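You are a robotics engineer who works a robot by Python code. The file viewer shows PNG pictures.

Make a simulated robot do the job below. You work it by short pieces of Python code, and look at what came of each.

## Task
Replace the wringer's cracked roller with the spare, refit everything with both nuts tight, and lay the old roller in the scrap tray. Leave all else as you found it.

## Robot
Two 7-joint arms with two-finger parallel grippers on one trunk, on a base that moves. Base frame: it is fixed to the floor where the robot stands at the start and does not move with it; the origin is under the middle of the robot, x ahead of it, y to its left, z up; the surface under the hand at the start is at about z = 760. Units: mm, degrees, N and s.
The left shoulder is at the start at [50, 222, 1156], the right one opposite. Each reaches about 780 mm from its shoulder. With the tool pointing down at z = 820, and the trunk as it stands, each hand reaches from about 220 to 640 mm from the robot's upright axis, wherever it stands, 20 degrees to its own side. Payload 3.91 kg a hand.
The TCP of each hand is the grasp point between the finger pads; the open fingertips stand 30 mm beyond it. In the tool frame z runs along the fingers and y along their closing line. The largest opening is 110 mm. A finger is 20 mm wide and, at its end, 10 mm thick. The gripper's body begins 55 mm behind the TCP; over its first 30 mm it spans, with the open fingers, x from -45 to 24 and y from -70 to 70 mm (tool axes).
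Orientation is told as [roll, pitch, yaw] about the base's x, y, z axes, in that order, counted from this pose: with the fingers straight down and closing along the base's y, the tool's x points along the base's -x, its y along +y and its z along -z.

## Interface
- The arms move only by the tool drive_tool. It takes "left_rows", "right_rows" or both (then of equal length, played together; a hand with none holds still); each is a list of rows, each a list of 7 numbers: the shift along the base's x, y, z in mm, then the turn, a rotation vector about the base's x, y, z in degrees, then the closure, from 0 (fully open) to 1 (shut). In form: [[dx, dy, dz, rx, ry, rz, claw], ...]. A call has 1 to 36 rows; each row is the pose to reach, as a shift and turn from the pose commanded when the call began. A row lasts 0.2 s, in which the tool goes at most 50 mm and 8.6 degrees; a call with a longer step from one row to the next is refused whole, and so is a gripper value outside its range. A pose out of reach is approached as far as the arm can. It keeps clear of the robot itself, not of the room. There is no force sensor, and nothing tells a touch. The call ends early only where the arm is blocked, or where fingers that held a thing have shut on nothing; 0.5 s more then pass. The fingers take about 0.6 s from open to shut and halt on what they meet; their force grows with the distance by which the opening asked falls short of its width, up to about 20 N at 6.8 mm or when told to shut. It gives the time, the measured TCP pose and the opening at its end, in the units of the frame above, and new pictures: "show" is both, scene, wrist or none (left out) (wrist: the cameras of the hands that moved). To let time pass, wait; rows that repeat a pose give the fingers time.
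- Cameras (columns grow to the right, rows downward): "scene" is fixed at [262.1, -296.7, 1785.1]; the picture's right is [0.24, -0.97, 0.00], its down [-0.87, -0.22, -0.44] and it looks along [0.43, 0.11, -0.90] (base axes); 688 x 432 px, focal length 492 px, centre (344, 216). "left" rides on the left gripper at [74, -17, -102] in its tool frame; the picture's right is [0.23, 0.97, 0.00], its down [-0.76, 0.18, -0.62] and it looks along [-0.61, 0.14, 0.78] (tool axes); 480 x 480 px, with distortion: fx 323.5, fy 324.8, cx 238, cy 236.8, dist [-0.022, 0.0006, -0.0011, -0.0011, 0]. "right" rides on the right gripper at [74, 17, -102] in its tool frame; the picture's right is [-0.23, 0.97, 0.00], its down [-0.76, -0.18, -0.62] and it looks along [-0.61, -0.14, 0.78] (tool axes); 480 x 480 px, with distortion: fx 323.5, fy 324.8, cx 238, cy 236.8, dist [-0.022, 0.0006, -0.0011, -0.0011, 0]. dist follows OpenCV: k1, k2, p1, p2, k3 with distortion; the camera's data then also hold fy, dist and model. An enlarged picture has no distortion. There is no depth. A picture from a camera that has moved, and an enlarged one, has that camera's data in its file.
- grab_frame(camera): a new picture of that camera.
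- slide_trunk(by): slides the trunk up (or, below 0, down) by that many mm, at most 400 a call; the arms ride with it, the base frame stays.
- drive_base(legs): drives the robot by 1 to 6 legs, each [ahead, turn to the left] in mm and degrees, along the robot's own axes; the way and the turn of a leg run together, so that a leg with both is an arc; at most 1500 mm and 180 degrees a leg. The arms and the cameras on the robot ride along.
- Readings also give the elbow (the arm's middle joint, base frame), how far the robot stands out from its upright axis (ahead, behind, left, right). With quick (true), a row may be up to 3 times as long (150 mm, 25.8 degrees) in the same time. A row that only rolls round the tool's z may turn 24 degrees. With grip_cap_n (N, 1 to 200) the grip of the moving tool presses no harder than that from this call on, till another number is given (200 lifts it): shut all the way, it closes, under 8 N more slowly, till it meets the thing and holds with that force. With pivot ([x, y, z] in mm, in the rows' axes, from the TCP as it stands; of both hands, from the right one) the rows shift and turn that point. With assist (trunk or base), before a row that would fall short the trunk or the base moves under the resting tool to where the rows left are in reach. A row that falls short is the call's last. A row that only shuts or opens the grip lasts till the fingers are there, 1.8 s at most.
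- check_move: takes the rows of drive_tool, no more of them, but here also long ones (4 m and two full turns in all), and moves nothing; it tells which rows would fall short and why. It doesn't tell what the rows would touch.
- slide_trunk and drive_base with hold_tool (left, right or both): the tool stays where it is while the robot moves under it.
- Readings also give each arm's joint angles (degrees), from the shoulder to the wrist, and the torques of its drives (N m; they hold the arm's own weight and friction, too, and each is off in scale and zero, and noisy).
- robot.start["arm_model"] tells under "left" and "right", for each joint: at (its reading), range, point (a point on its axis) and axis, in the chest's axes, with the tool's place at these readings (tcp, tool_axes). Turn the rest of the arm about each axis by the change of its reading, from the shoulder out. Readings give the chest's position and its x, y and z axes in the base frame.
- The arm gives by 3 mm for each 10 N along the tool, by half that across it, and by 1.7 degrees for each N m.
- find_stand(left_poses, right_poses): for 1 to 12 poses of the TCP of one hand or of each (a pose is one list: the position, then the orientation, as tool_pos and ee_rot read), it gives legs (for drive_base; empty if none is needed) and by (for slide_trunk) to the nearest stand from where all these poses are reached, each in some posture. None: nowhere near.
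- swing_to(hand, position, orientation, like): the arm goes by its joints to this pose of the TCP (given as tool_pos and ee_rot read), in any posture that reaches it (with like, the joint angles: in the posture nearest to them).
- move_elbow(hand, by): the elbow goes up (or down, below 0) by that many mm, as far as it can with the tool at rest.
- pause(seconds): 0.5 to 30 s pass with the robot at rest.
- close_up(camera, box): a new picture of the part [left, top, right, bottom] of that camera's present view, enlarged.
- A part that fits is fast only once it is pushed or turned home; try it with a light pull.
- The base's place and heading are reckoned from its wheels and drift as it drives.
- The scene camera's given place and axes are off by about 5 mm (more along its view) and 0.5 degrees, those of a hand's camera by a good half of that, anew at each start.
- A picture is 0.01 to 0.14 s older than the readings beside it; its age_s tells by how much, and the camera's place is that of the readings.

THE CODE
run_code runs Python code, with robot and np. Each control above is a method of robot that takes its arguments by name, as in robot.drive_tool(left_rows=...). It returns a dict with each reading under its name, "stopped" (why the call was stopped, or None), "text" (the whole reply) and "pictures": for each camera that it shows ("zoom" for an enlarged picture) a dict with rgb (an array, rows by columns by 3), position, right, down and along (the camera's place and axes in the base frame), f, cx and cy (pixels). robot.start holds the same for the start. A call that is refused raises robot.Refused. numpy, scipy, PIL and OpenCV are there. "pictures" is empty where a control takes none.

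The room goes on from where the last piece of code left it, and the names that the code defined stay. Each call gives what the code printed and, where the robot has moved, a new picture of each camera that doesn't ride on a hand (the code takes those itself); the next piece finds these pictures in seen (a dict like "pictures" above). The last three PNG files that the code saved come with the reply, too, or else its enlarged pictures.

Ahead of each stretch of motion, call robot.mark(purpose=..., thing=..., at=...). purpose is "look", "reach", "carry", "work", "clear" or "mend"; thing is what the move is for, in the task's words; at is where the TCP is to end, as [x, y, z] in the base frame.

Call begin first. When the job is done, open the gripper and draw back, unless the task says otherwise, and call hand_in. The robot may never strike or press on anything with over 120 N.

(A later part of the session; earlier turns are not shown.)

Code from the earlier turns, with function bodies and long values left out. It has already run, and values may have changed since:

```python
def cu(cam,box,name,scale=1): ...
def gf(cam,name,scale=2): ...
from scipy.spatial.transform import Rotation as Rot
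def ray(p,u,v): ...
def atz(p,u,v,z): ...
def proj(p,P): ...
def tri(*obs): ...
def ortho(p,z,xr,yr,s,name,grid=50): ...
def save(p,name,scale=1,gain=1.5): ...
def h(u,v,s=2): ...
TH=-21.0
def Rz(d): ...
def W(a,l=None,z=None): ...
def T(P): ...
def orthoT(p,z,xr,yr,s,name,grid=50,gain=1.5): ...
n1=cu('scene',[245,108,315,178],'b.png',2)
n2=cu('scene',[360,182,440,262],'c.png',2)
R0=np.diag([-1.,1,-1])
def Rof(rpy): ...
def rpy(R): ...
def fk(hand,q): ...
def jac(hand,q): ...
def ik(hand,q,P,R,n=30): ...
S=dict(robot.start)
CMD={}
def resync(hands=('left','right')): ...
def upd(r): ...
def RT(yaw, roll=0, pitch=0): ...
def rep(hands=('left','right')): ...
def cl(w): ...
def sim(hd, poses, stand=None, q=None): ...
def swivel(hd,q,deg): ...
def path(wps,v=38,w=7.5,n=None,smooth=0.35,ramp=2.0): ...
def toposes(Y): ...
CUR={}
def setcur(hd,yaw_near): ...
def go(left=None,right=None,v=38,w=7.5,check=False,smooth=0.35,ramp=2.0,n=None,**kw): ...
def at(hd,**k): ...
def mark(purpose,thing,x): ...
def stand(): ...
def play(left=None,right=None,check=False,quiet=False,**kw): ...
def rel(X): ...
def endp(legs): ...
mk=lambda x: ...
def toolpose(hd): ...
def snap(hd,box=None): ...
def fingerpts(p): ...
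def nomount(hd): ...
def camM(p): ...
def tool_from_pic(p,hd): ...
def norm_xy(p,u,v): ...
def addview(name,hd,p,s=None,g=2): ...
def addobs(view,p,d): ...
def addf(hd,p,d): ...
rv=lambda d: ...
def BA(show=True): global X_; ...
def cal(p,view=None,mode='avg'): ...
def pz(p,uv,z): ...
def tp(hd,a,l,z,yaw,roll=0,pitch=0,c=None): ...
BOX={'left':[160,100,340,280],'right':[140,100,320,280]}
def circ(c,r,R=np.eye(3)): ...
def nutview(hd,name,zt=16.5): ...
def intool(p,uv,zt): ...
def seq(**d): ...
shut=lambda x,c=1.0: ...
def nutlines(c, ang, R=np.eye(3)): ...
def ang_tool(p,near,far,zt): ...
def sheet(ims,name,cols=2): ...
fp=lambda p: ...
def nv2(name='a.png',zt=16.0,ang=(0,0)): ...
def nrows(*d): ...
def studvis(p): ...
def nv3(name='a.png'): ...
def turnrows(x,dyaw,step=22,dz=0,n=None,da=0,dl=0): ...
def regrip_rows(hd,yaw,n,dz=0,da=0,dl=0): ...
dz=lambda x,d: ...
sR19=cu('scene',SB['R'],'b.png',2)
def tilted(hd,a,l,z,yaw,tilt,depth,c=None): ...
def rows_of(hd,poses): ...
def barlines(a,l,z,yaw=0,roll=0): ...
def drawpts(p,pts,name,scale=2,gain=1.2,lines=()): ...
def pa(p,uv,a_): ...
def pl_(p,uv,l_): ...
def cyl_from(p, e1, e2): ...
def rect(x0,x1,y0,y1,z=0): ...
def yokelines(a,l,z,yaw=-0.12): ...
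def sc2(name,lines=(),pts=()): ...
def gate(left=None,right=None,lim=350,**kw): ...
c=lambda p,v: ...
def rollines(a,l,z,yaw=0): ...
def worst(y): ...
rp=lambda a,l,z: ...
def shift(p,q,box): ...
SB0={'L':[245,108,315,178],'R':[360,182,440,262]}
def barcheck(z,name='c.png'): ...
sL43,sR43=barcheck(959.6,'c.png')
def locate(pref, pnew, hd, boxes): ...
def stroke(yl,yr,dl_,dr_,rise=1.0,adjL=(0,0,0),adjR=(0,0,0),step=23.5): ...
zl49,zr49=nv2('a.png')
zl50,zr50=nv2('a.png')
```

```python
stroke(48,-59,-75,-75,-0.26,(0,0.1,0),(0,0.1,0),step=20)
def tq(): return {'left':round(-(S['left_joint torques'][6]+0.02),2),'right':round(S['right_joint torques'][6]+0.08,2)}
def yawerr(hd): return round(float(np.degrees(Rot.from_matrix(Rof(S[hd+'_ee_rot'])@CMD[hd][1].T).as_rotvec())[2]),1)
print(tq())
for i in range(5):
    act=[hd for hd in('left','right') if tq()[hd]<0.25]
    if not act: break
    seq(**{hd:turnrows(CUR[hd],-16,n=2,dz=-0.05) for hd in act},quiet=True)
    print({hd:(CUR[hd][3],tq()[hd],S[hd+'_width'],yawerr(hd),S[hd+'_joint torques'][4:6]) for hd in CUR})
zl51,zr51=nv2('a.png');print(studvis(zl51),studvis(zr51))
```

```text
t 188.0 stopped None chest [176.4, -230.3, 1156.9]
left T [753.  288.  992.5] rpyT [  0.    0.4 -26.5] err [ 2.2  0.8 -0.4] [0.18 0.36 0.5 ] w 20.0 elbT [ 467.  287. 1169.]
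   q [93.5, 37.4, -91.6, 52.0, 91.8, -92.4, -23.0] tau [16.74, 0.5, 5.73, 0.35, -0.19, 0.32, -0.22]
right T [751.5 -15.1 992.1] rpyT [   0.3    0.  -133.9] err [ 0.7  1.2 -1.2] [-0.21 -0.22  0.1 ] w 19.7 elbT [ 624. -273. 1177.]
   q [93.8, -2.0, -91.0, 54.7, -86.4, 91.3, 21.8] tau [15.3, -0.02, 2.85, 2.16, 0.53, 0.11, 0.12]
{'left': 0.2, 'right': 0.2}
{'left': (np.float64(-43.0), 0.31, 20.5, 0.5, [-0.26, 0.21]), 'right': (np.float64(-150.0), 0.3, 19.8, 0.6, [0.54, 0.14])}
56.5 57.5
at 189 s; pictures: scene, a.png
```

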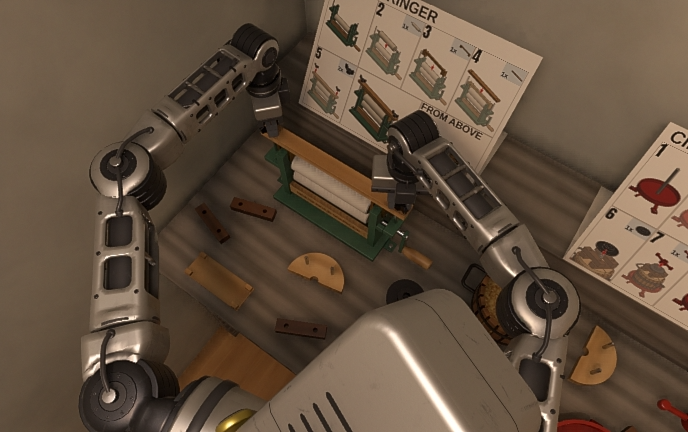

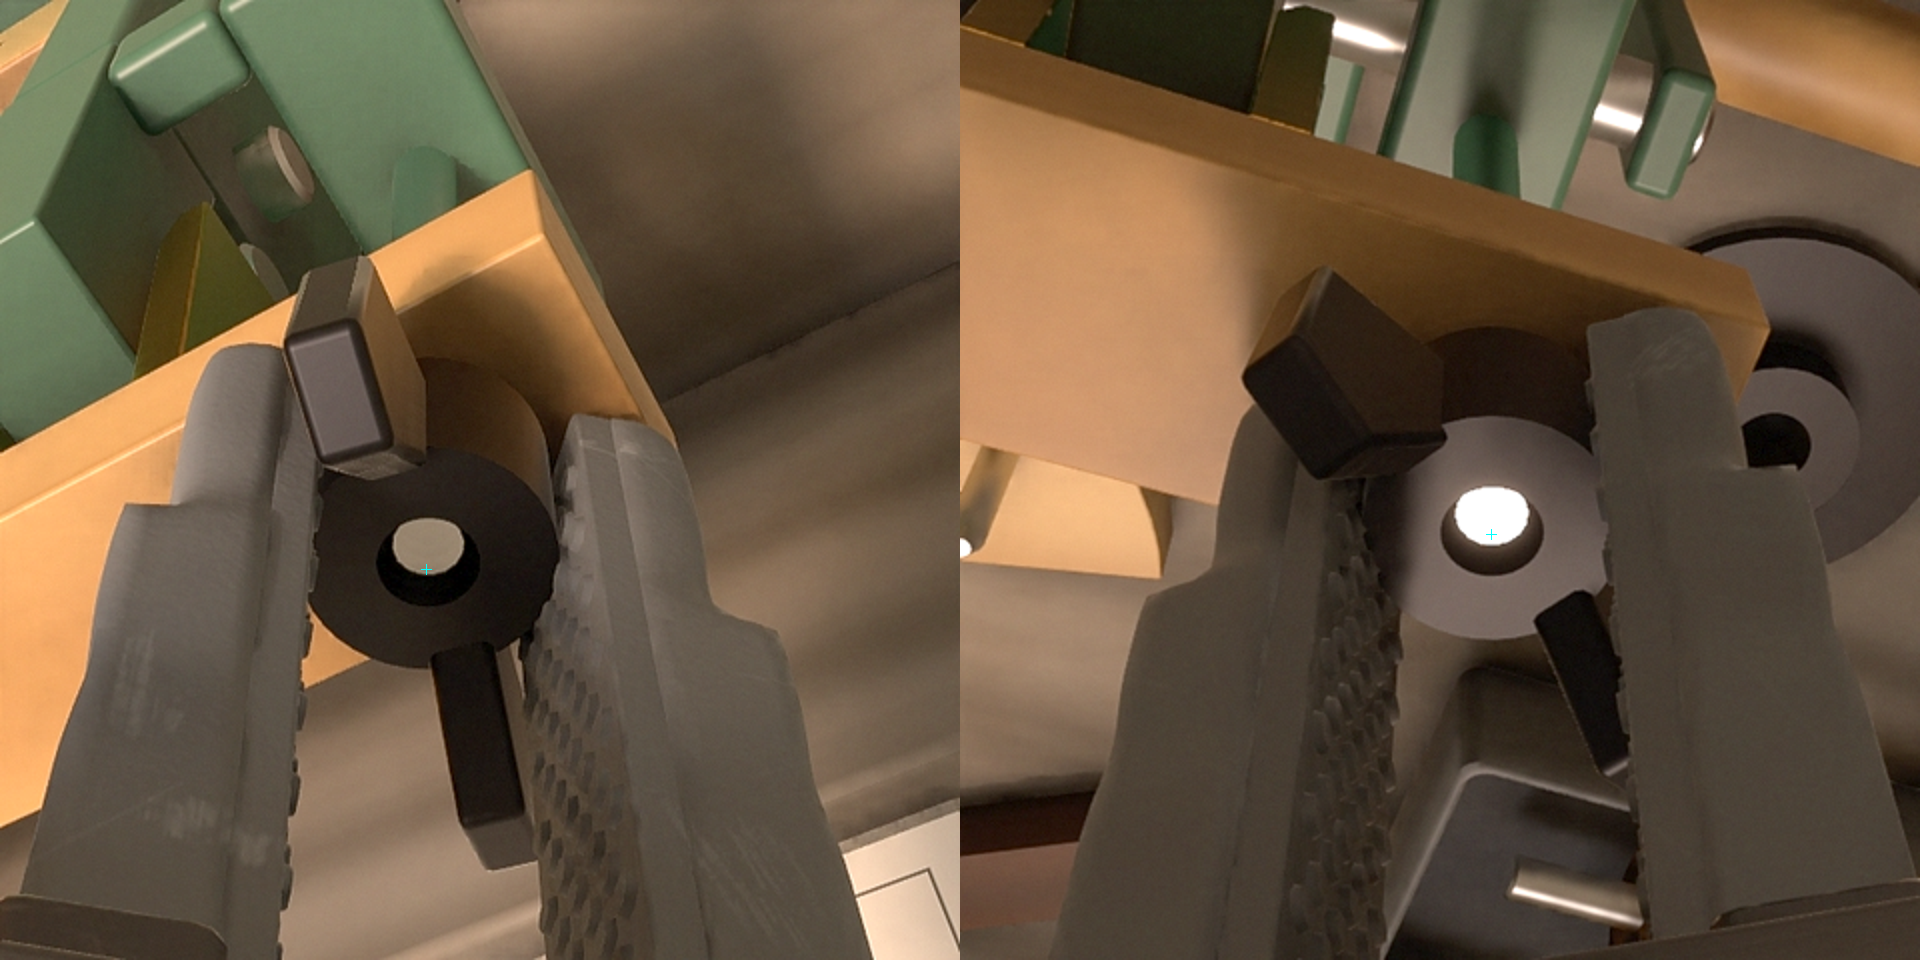

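```python
pics=[(zl51,zr51)]
for i in range(2):
    act=[hd for hd in('left','right') if tq()[hd]<0.6 and S[hd+'_width']<23]
    if not act: break
    seq(**{hd:turnrows(CUR[hd],-8,n=2) for hd in act},quiet=True)
    print({hd:(CUR[hd][3],tq()[hd],S[hd+'_width'],yawerr(hd),S[hd+'_joint torques'][4:6]) for hd in CUR})
    pics.append([snap(hd,BOX[hd]) for hd in('left','right')])
for i,(a,b) in enumerate(pics[1:]): sheet([drawpts(cal(p,mode='tool'),[[0,0,16]],None,2,1.7) for p in(a,b)],'ab'[i]+'.png')
```

```text
{'left': (np.float64(-51.0), 0.67, 21.1, 1.4, [-0.08, -0.07]), 'right': (np.float64(-158.0), 0.26, 20.4, 0.3, [0.27, -0.54])}
{'left': (np.float64(-51.0), 0.74, 21.1, 1.3, [-0.39, 0.36]), 'right': (np.float64(-166.0), 0.53, 21.2, 1.1, [0.48, 0.28])}
at 191 s; pictures: scene, a.png, b.png
```

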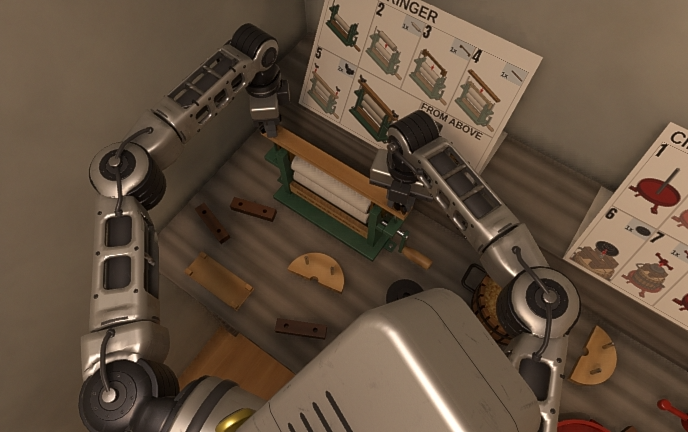

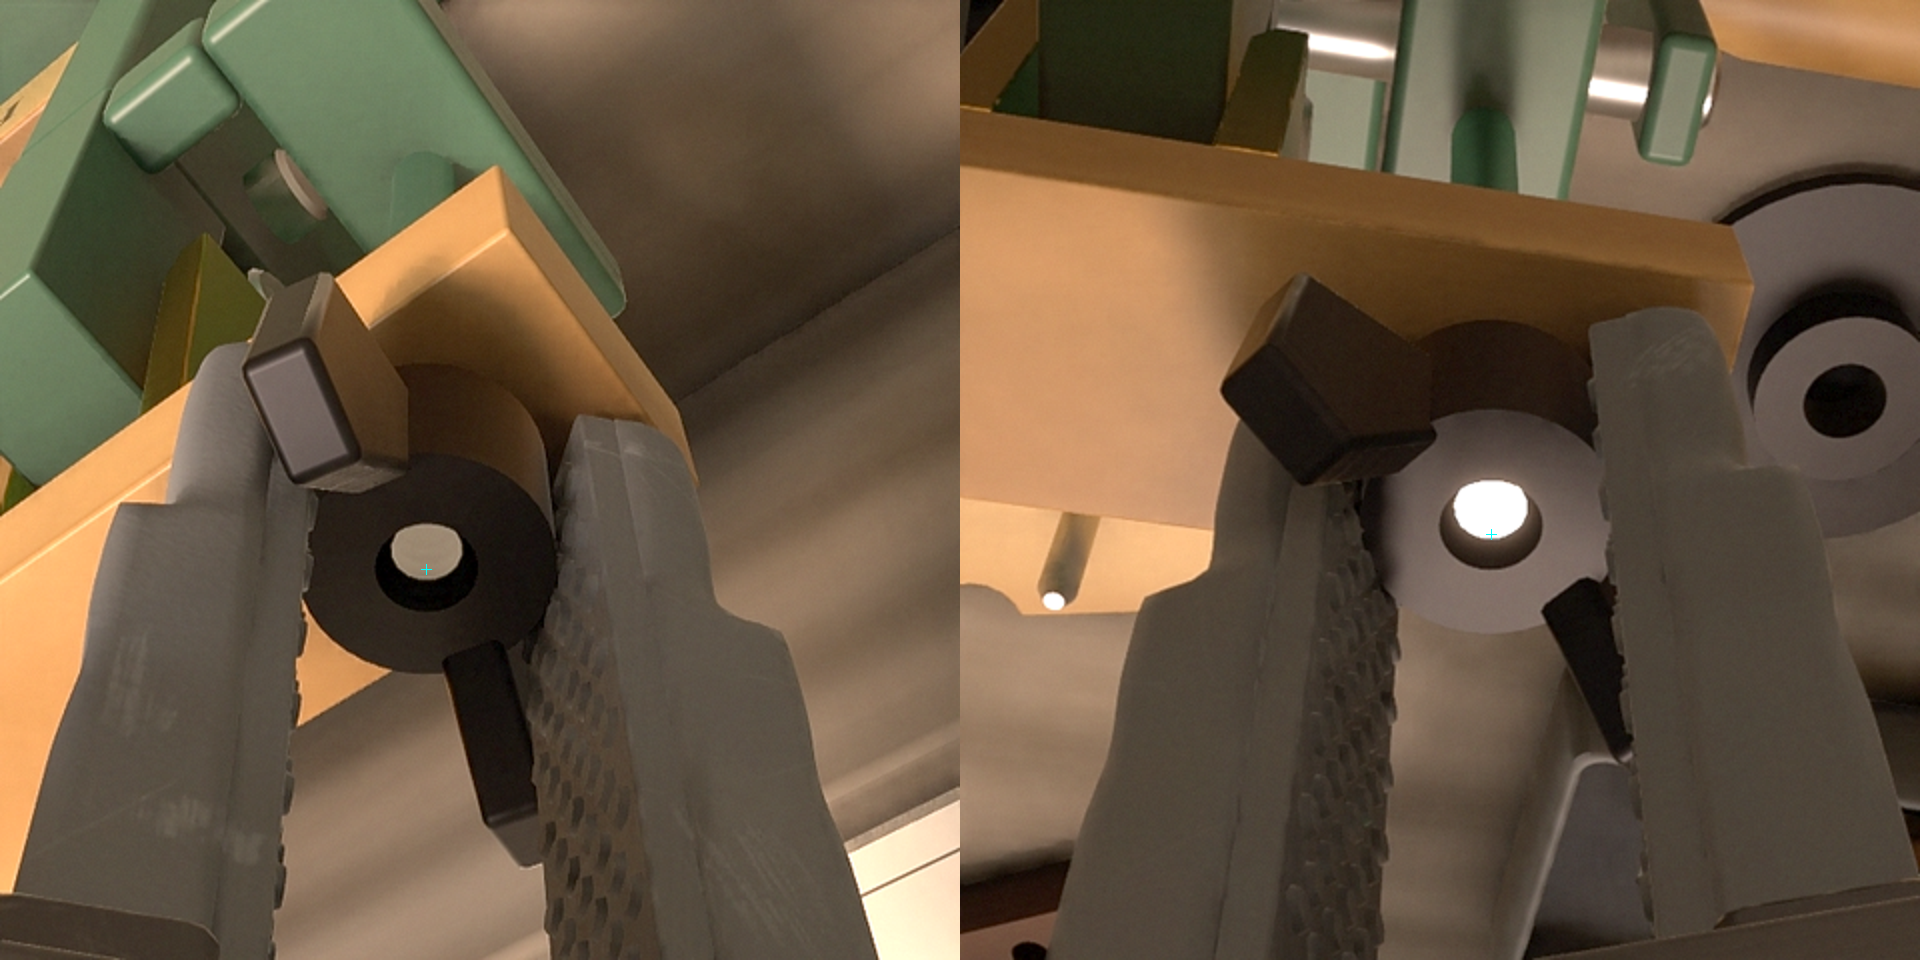

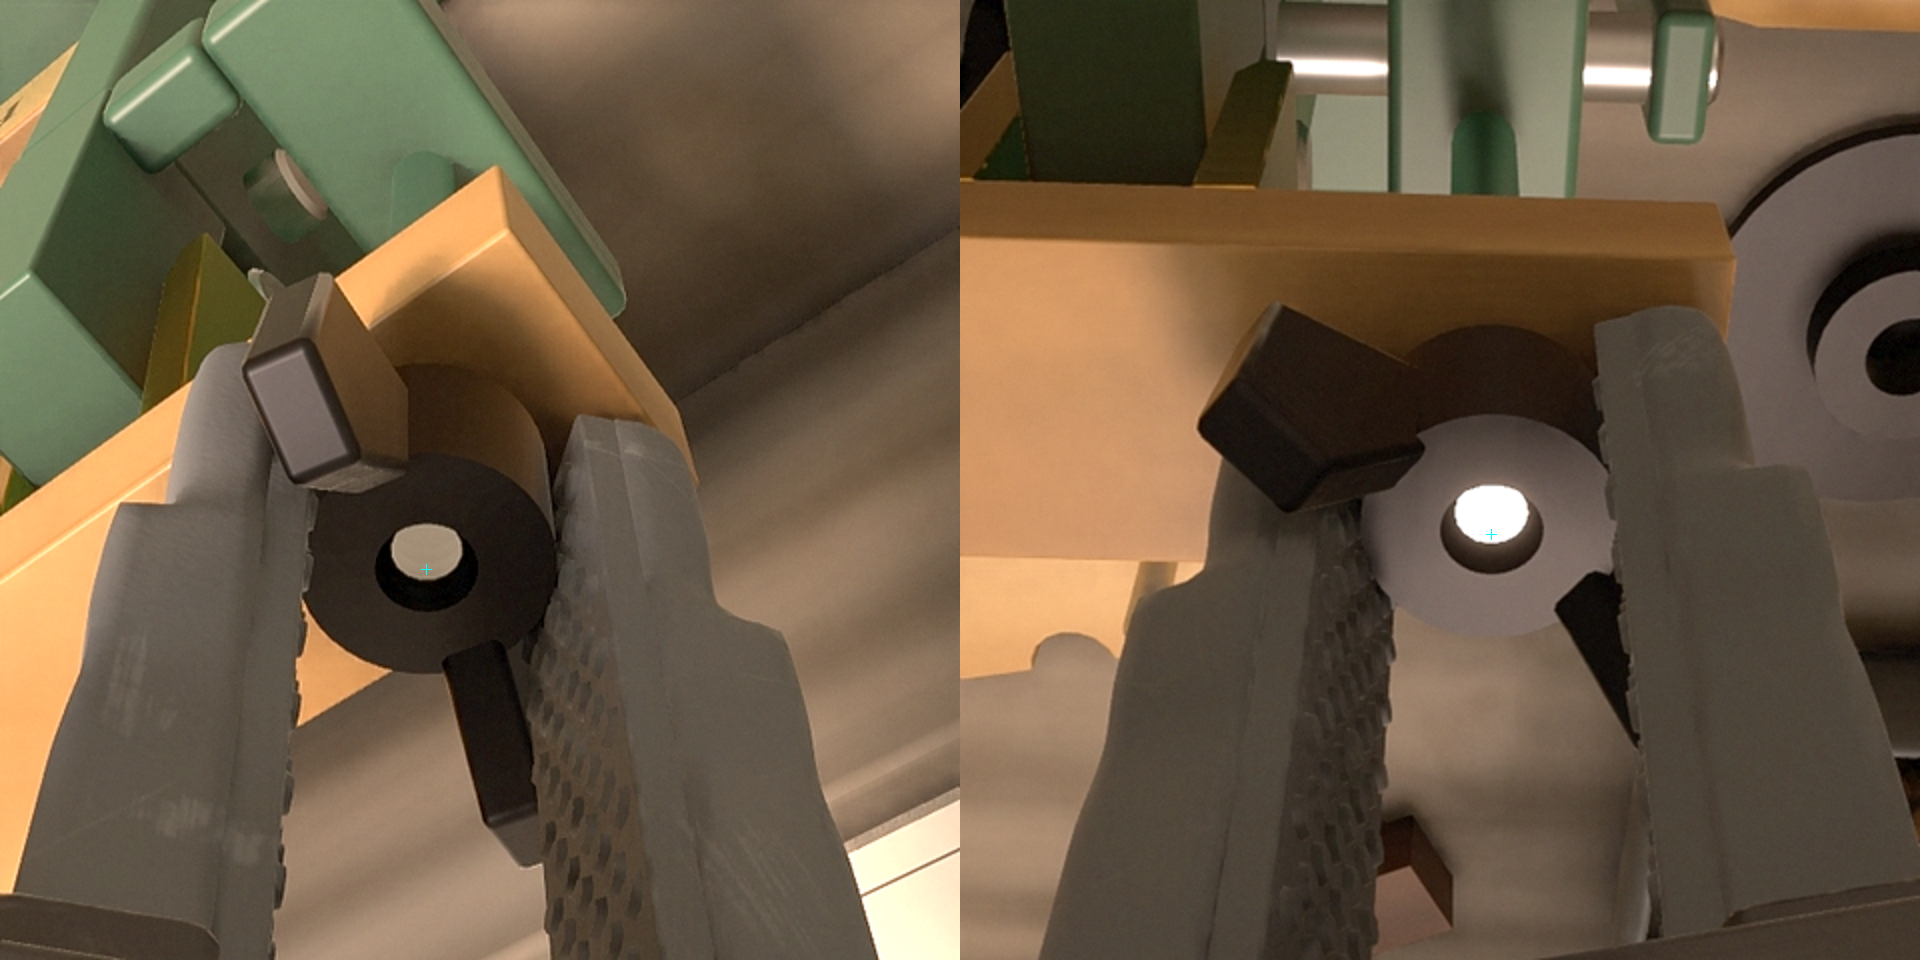

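```python
def nutang(p,ctr,tip,ye):
    a=intool(p,tip,16.4-9.7)-intool(p,ctr,16.4); yw=Rot.from_matrix(Rz(-TH)@p['cR']@R0).as_euler('zxy',degrees=True)[0]
    return round(yw+ye-np.degrees(np.arctan2(a[1],a[0])),1)
print('left',nutang(pics[0][0],(428,562),(320,327),0.5),nutang(pics[1][0],(426,567),(275,351),1.4))
print('right',nutang(pics[0][1],(532,531),(310,351),0.6),nutang(pics[1][1],(531,524),(286,363),0.4),nutang(pics[2][1],(531.5,529),(260,397),1.1))
```

```text
left -12.7 -12.7
right -125.9 -129.0 -129.6
at 191 s; pictures: none, as the robot has not moved
```

```python
seq(right=turnrows(CUR['right'],-2.5,n=1),quiet=True)
zr52=snap('right',BOX['right']);print(tq(),S['right_width'],yawerr('right'))
EL=np.array([640,150,1085,-20,0,0,0.]);ER=np.array([640,-200,1085,-168,0,0,0.])
mark('clear','nuts',EL)
seq(left=[at('left',c=cl(50))],right=[at('right',c=cl(50))],quiet=True)
wl=[at('left',z=1045,c=cl(70)),EL];print(worst(path([CUR['left']]+wl)).max())
gate(left=wl,right=[at('right',z=1045,c=cl(70)),ER],v=[18,36])
p=snap('scene',[245,105,445,275]);drawpts(p,[],'a.png',gain=1.5)
sheet([drawpts(snap(hd),[],None,2,1.2) for hd in('left','right')],'b.png')
sL53,sR53=barcheck(959.6,'c.png')
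```

```text
{'left': 0.72, 'right': 1.08} 21.5 2.0
319.0
predicted left elbow l 318.0
11 rows: every row is in reach
t 195.5 stopped None chest [174.4, -229.1, 1156.8]
left T [ 640.5  151.2 1083.8] rpyT [  0.1   0.  -20. ] err [ 0.5  1.2 -1.2] [ 0.09 -0.03 -0.  ] w 108.6 elbT [ 413.  317. 1215.]
   q [106.0, 48.1, -89.3, 98.6, 102.5, -100.9, 20.6] tau [11.41, -0.65, 6.36, -0.68, 0.0, 0.08, 0.03]
right T [ 638.1 -200.4 1085.9] rpyT [   0.4   -0.1 -168.1] err [-1.9 -0.4  0.9] [-0.41  0.02 -0.1 ] w 108.8 elbT [ 605. -480. 1217.]
   q [103.5, 38.1, -82.4, 111.9, -74.0, 100.9, 75.2] tau [11.36, -0.73, 3.51, 0.16, 0.08, -0.01, -0.16]
at 195 s; pictures: scene, a.png, b.png, c.png
```

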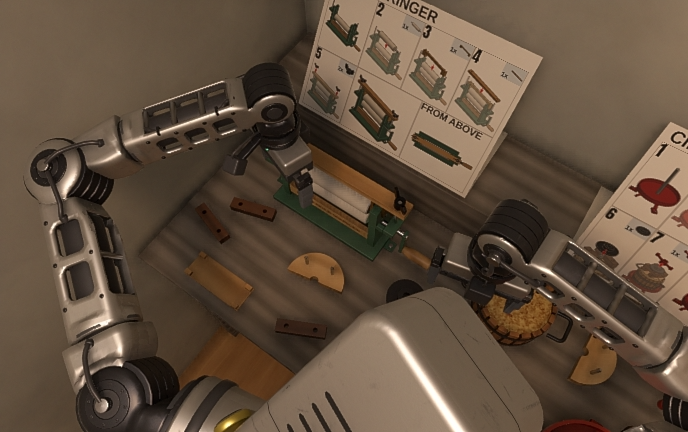

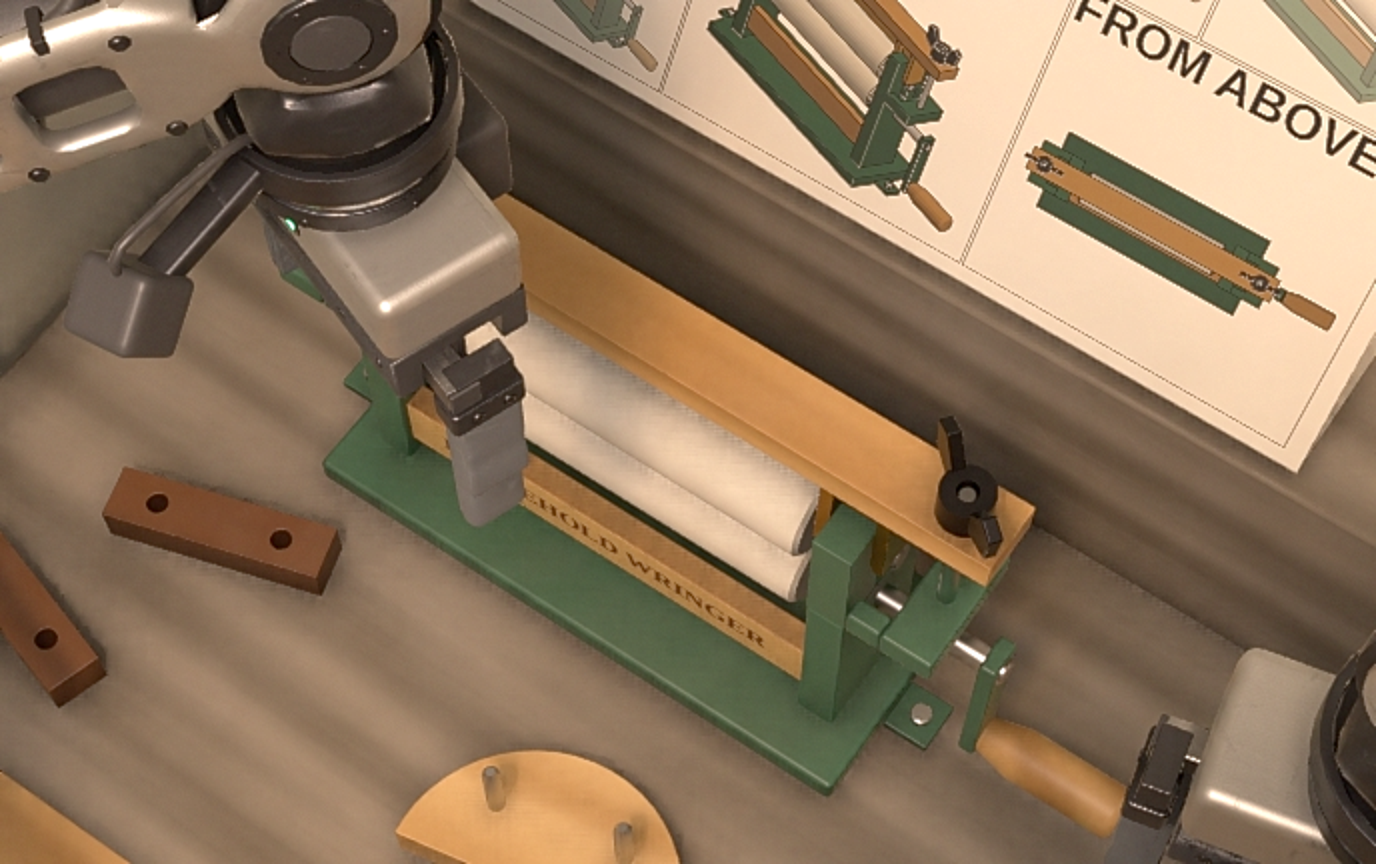

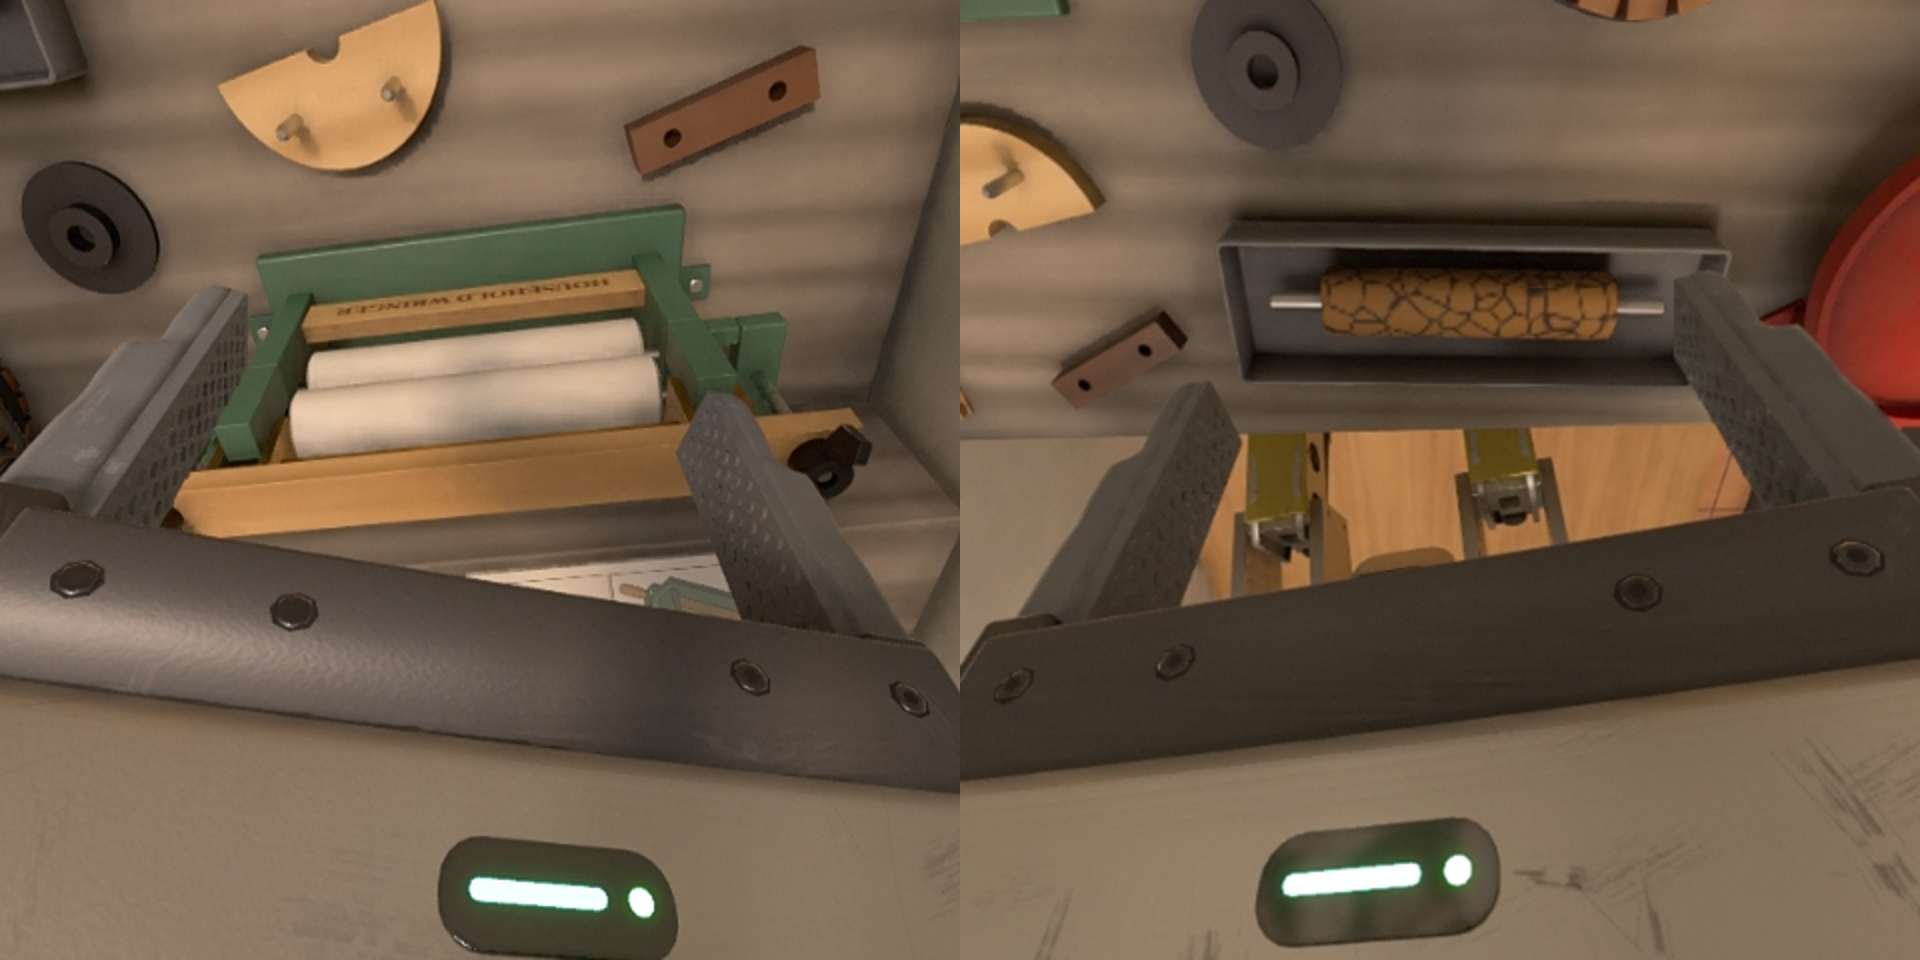

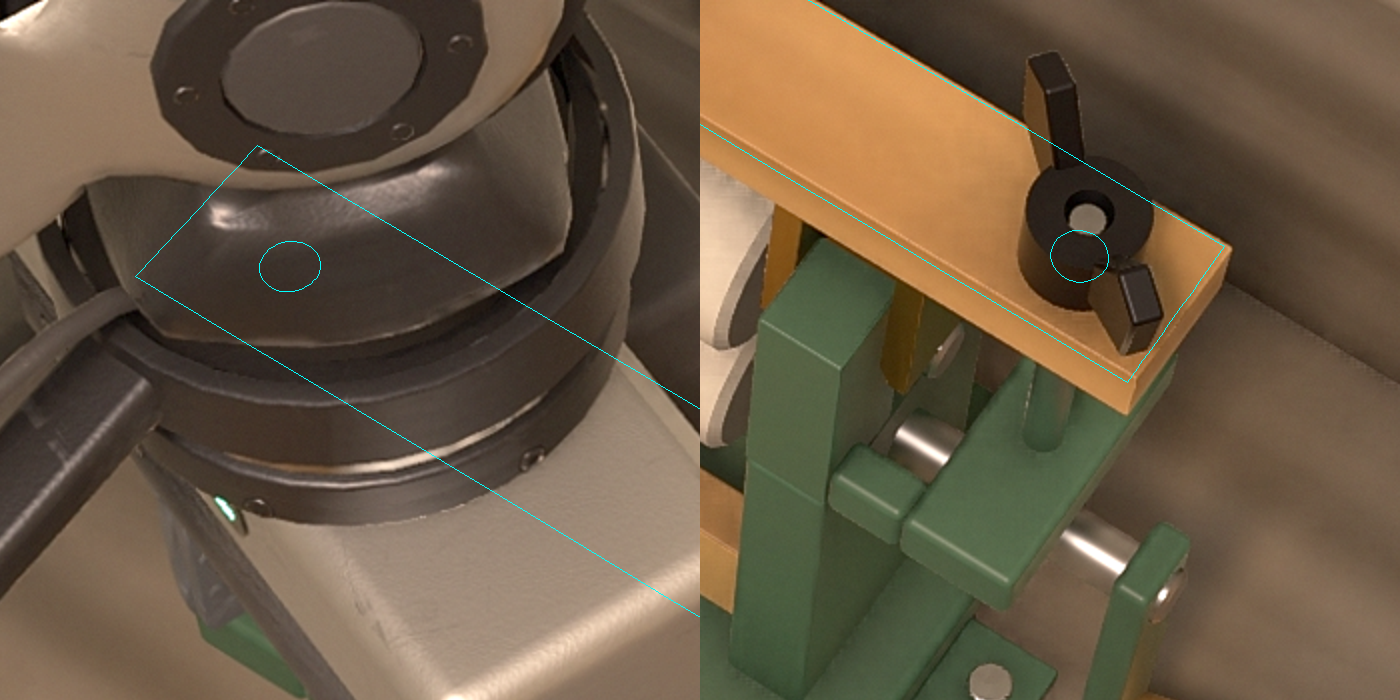

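```python
crop=lambda p:drawpts(p,[],None,3,1.6).crop((420,120,1320,780))
sheet([crop(n2),crop(sR19),crop(sR43),crop(sR53)],'a.png')
zl54=snap('left',[300,140,450,270]);drawpts(zl54,[],'b.png',gain=1.8)
zl55=snap('left',[70,150,190,270]);drawpts(zl55,[],'c.png',gain=1.8)
print(shift(sR43,sR53,(640,365,790,440)))
```

```text
(np.float64(-0.1), np.float64(0.1), 0.99)
at 195 s; pictures: a.png, b.png, c.png
```

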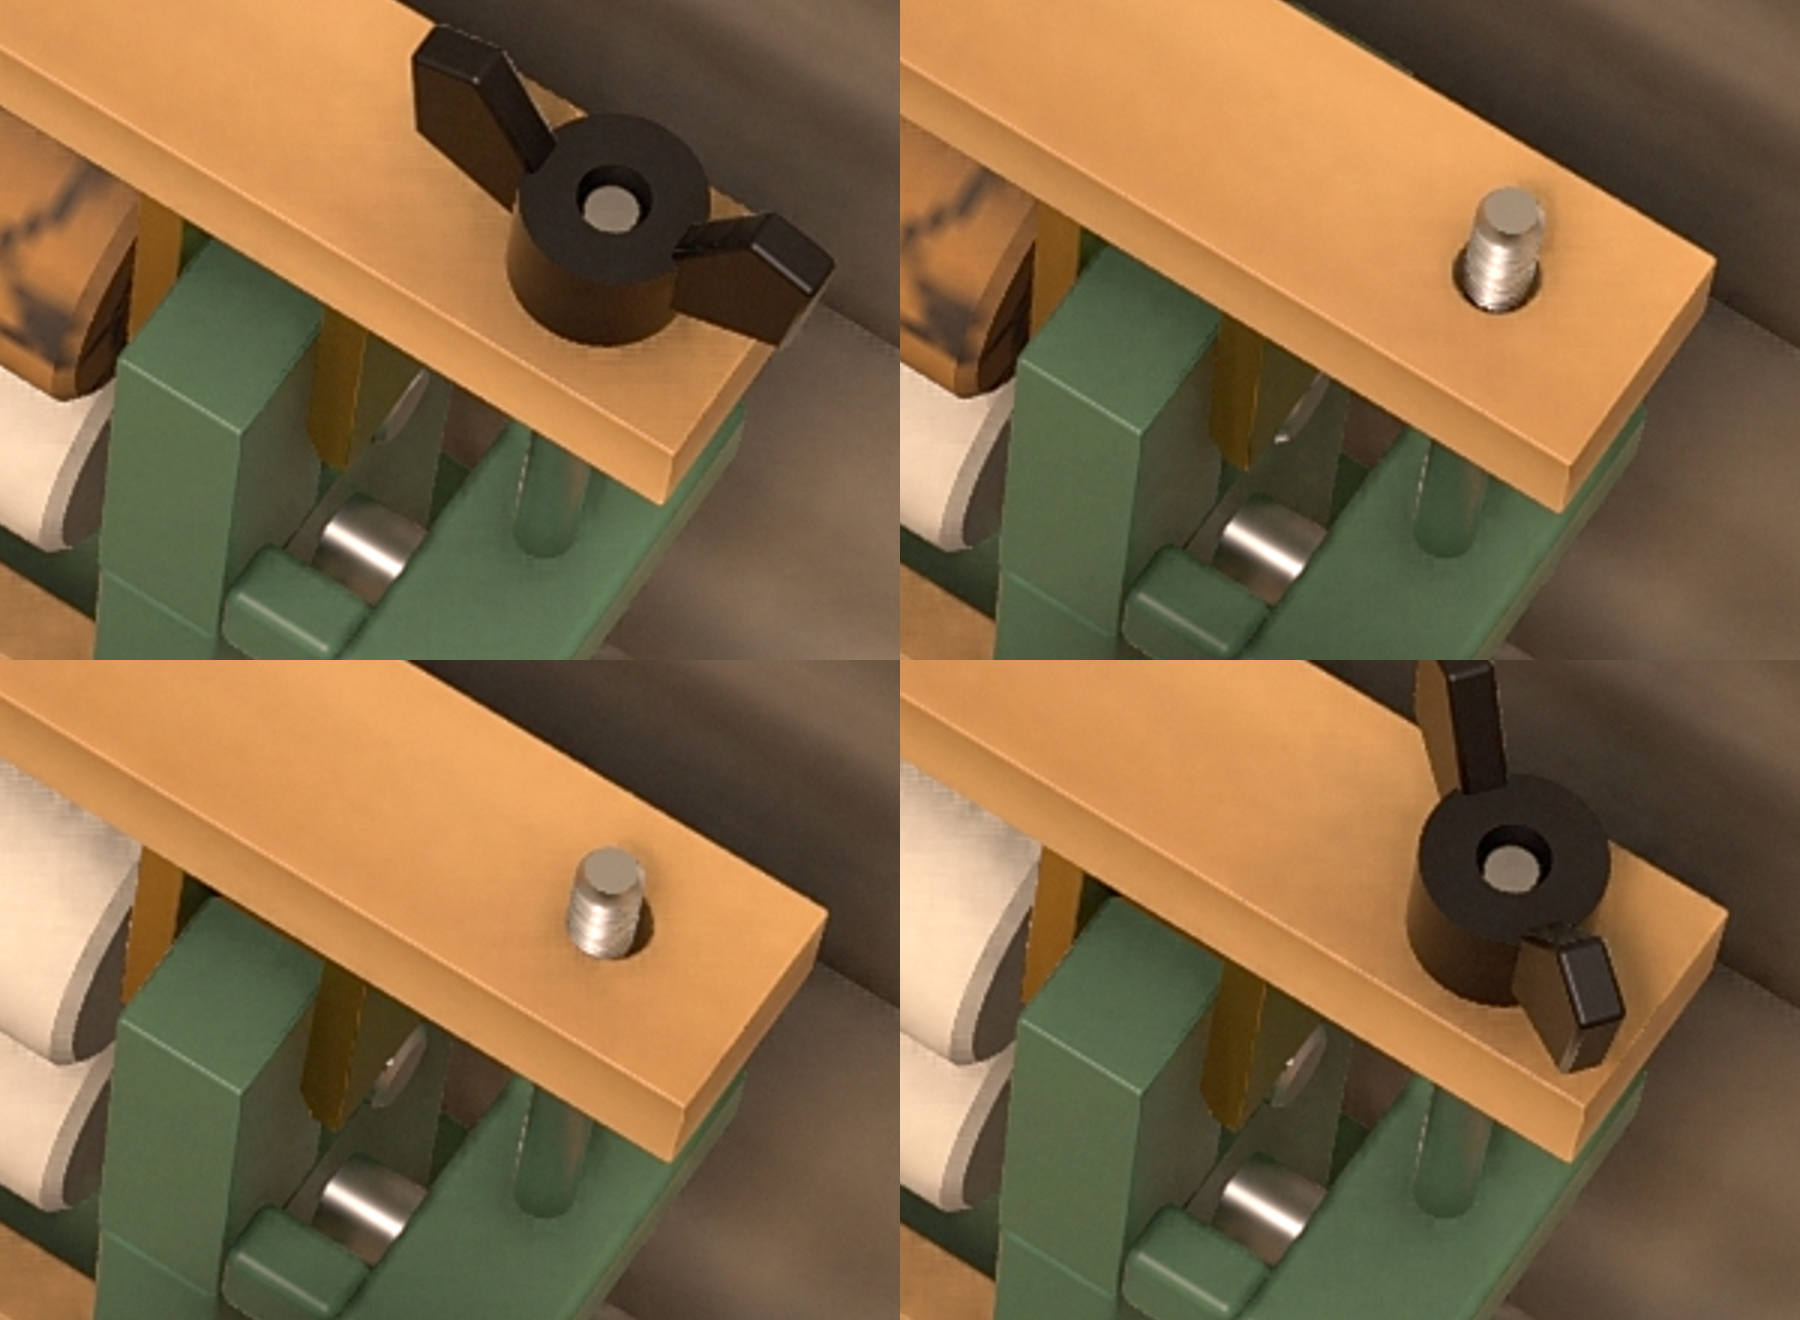

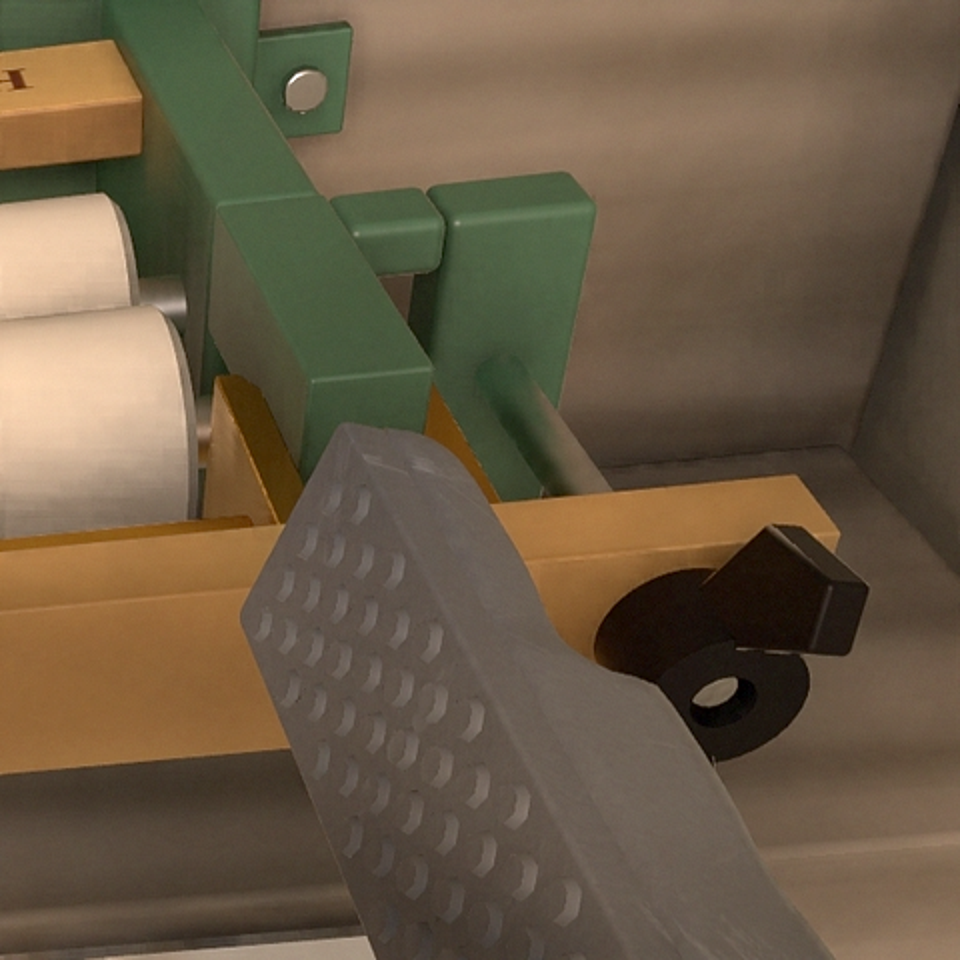

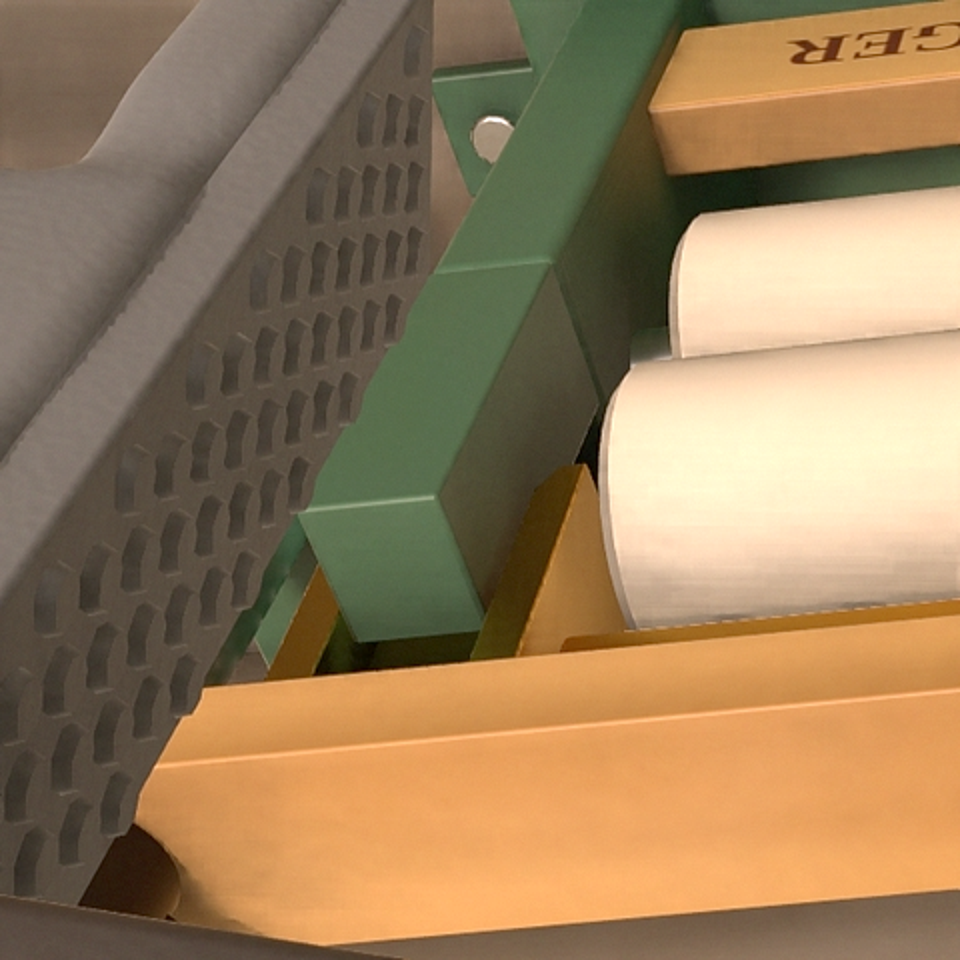

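```python
GC=tp('left',752.1,136,972,-90.1,c=cl(46))
mark('reach','top bar',GC)
gate(left=[dz(GC,55)+[-8,0,0,3,0,0,-0.08],GC],v=[35,16],w=8.3)
sR56=snap('scene',SB0['R'])
mark('work','top bar',GC)
seq(left=[shut(GC)])
sR57=snap('scene',SB0['R'])
print(shift(sR53,sR56,(640,365,790,440)),shift(sR53,sR57,(640,365,790,440)))
sheet([crop(n2),crop(sR57)],'a.png')
```

```text
predicted left elbow l 318.0
14 rows: every row is in reach
t 198.9 stopped None chest [175.5, -230.9, 1157.4]
left T [752.  135.6 972.7] rpyT [ -0.1   0.2 -90.1] err [1.4 0.5 0.6] [0.2 0.1 0. ] w 45.0 elbT [ 491.  256. 1162.]
   q [91.2, 30.0, -91.0, 70.1, 91.0, -90.2, -61.1] tau [15.31, 0.22, 6.28, 0.23, 0.03, 0.02, 0.04]
t 199.5 stopped None chest [175.5, -230.9, 1157.4]
left T [752.  135.5 972.9] rpyT [ -0.1   0.2 -90.1] err [1.4 0.4 0.8] [0.2 0.1 0. ] w 31.8 elbT [ 491.  256. 1162.]
   q [91.2, 30.0, -91.0, 70.1, 91.0, -90.2, -61.1] tau [15.19, 0.09, 6.07, -0.21, 0.02, -0.04, -0.03]
(np.float64(0.0), np.float64(0.0), 1.0) (np.float64(-3.1), np.float64(4.0), 0.99)
at 200 s; pictures: scene, a.png
```

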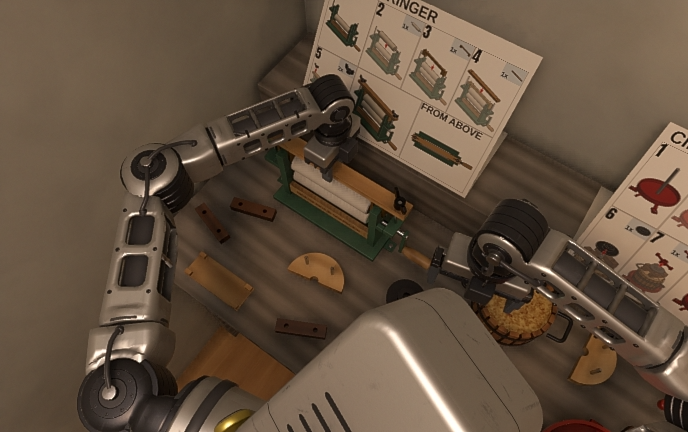

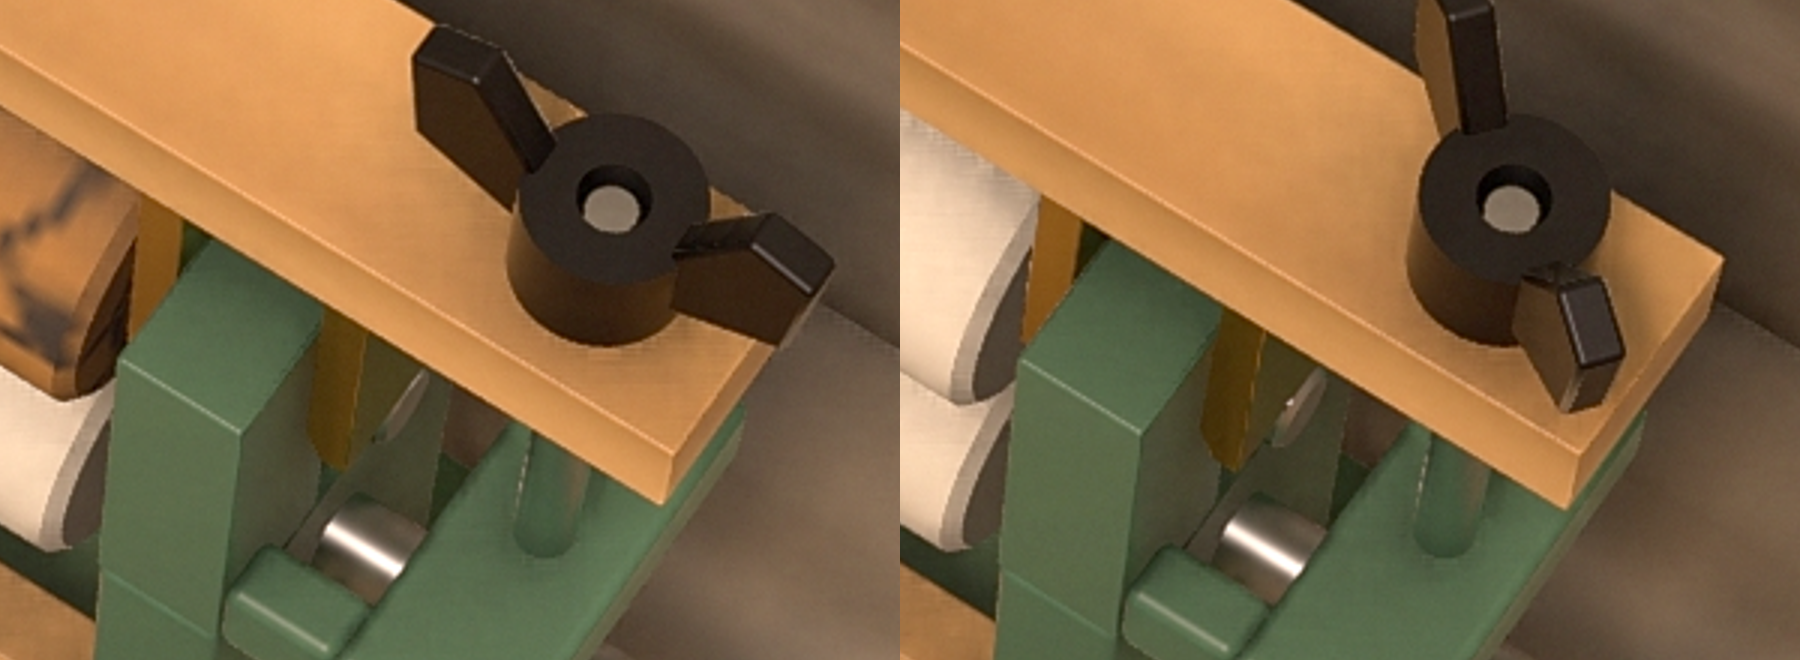

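```python
x=at('left',da=-1.0,dl=0.6,dz=-0.5)
seq(left=[x,x+[-0.7,0,-1.0,0,0,0,0],x+[-1.4,0,-1.8,0,0,0,0]])
sR58=snap('scene',SB0['R']);print(shift(sR53,sR58,(640,365,790,440)))
sL58=snap('scene',SB0['L'])
sheet([crop(n2),crop(sR58)],'a.png')
cropL=lambda p:drawpts(p,[],None,3,1.6).crop((600,500,1500,1160))
sheet([cropL(n1),cropL(sL58)],'b.png')
```

```text
t 200.3 stopped None chest [175.6, -231.1, 1157.5]
left T [751.2 135.2 972. ] rpyT [  0.2   0.3 -90.1] err [ 3.  -0.5  2.2] [ 0.3 -0.2 -0. ] w 31.4 elbT [ 490.  255. 1160.]
   q [91.2, 30.4, -90.9, 70.6, 90.8, -90.0, -61.0] tau [12.49, 1.21, 5.11, 0.26, 0.18, -0.43, 0.02]
(np.float64(-6.2), np.float64(5.8), 0.98)
at 200 s; pictures: scene, a.png, b.png
```

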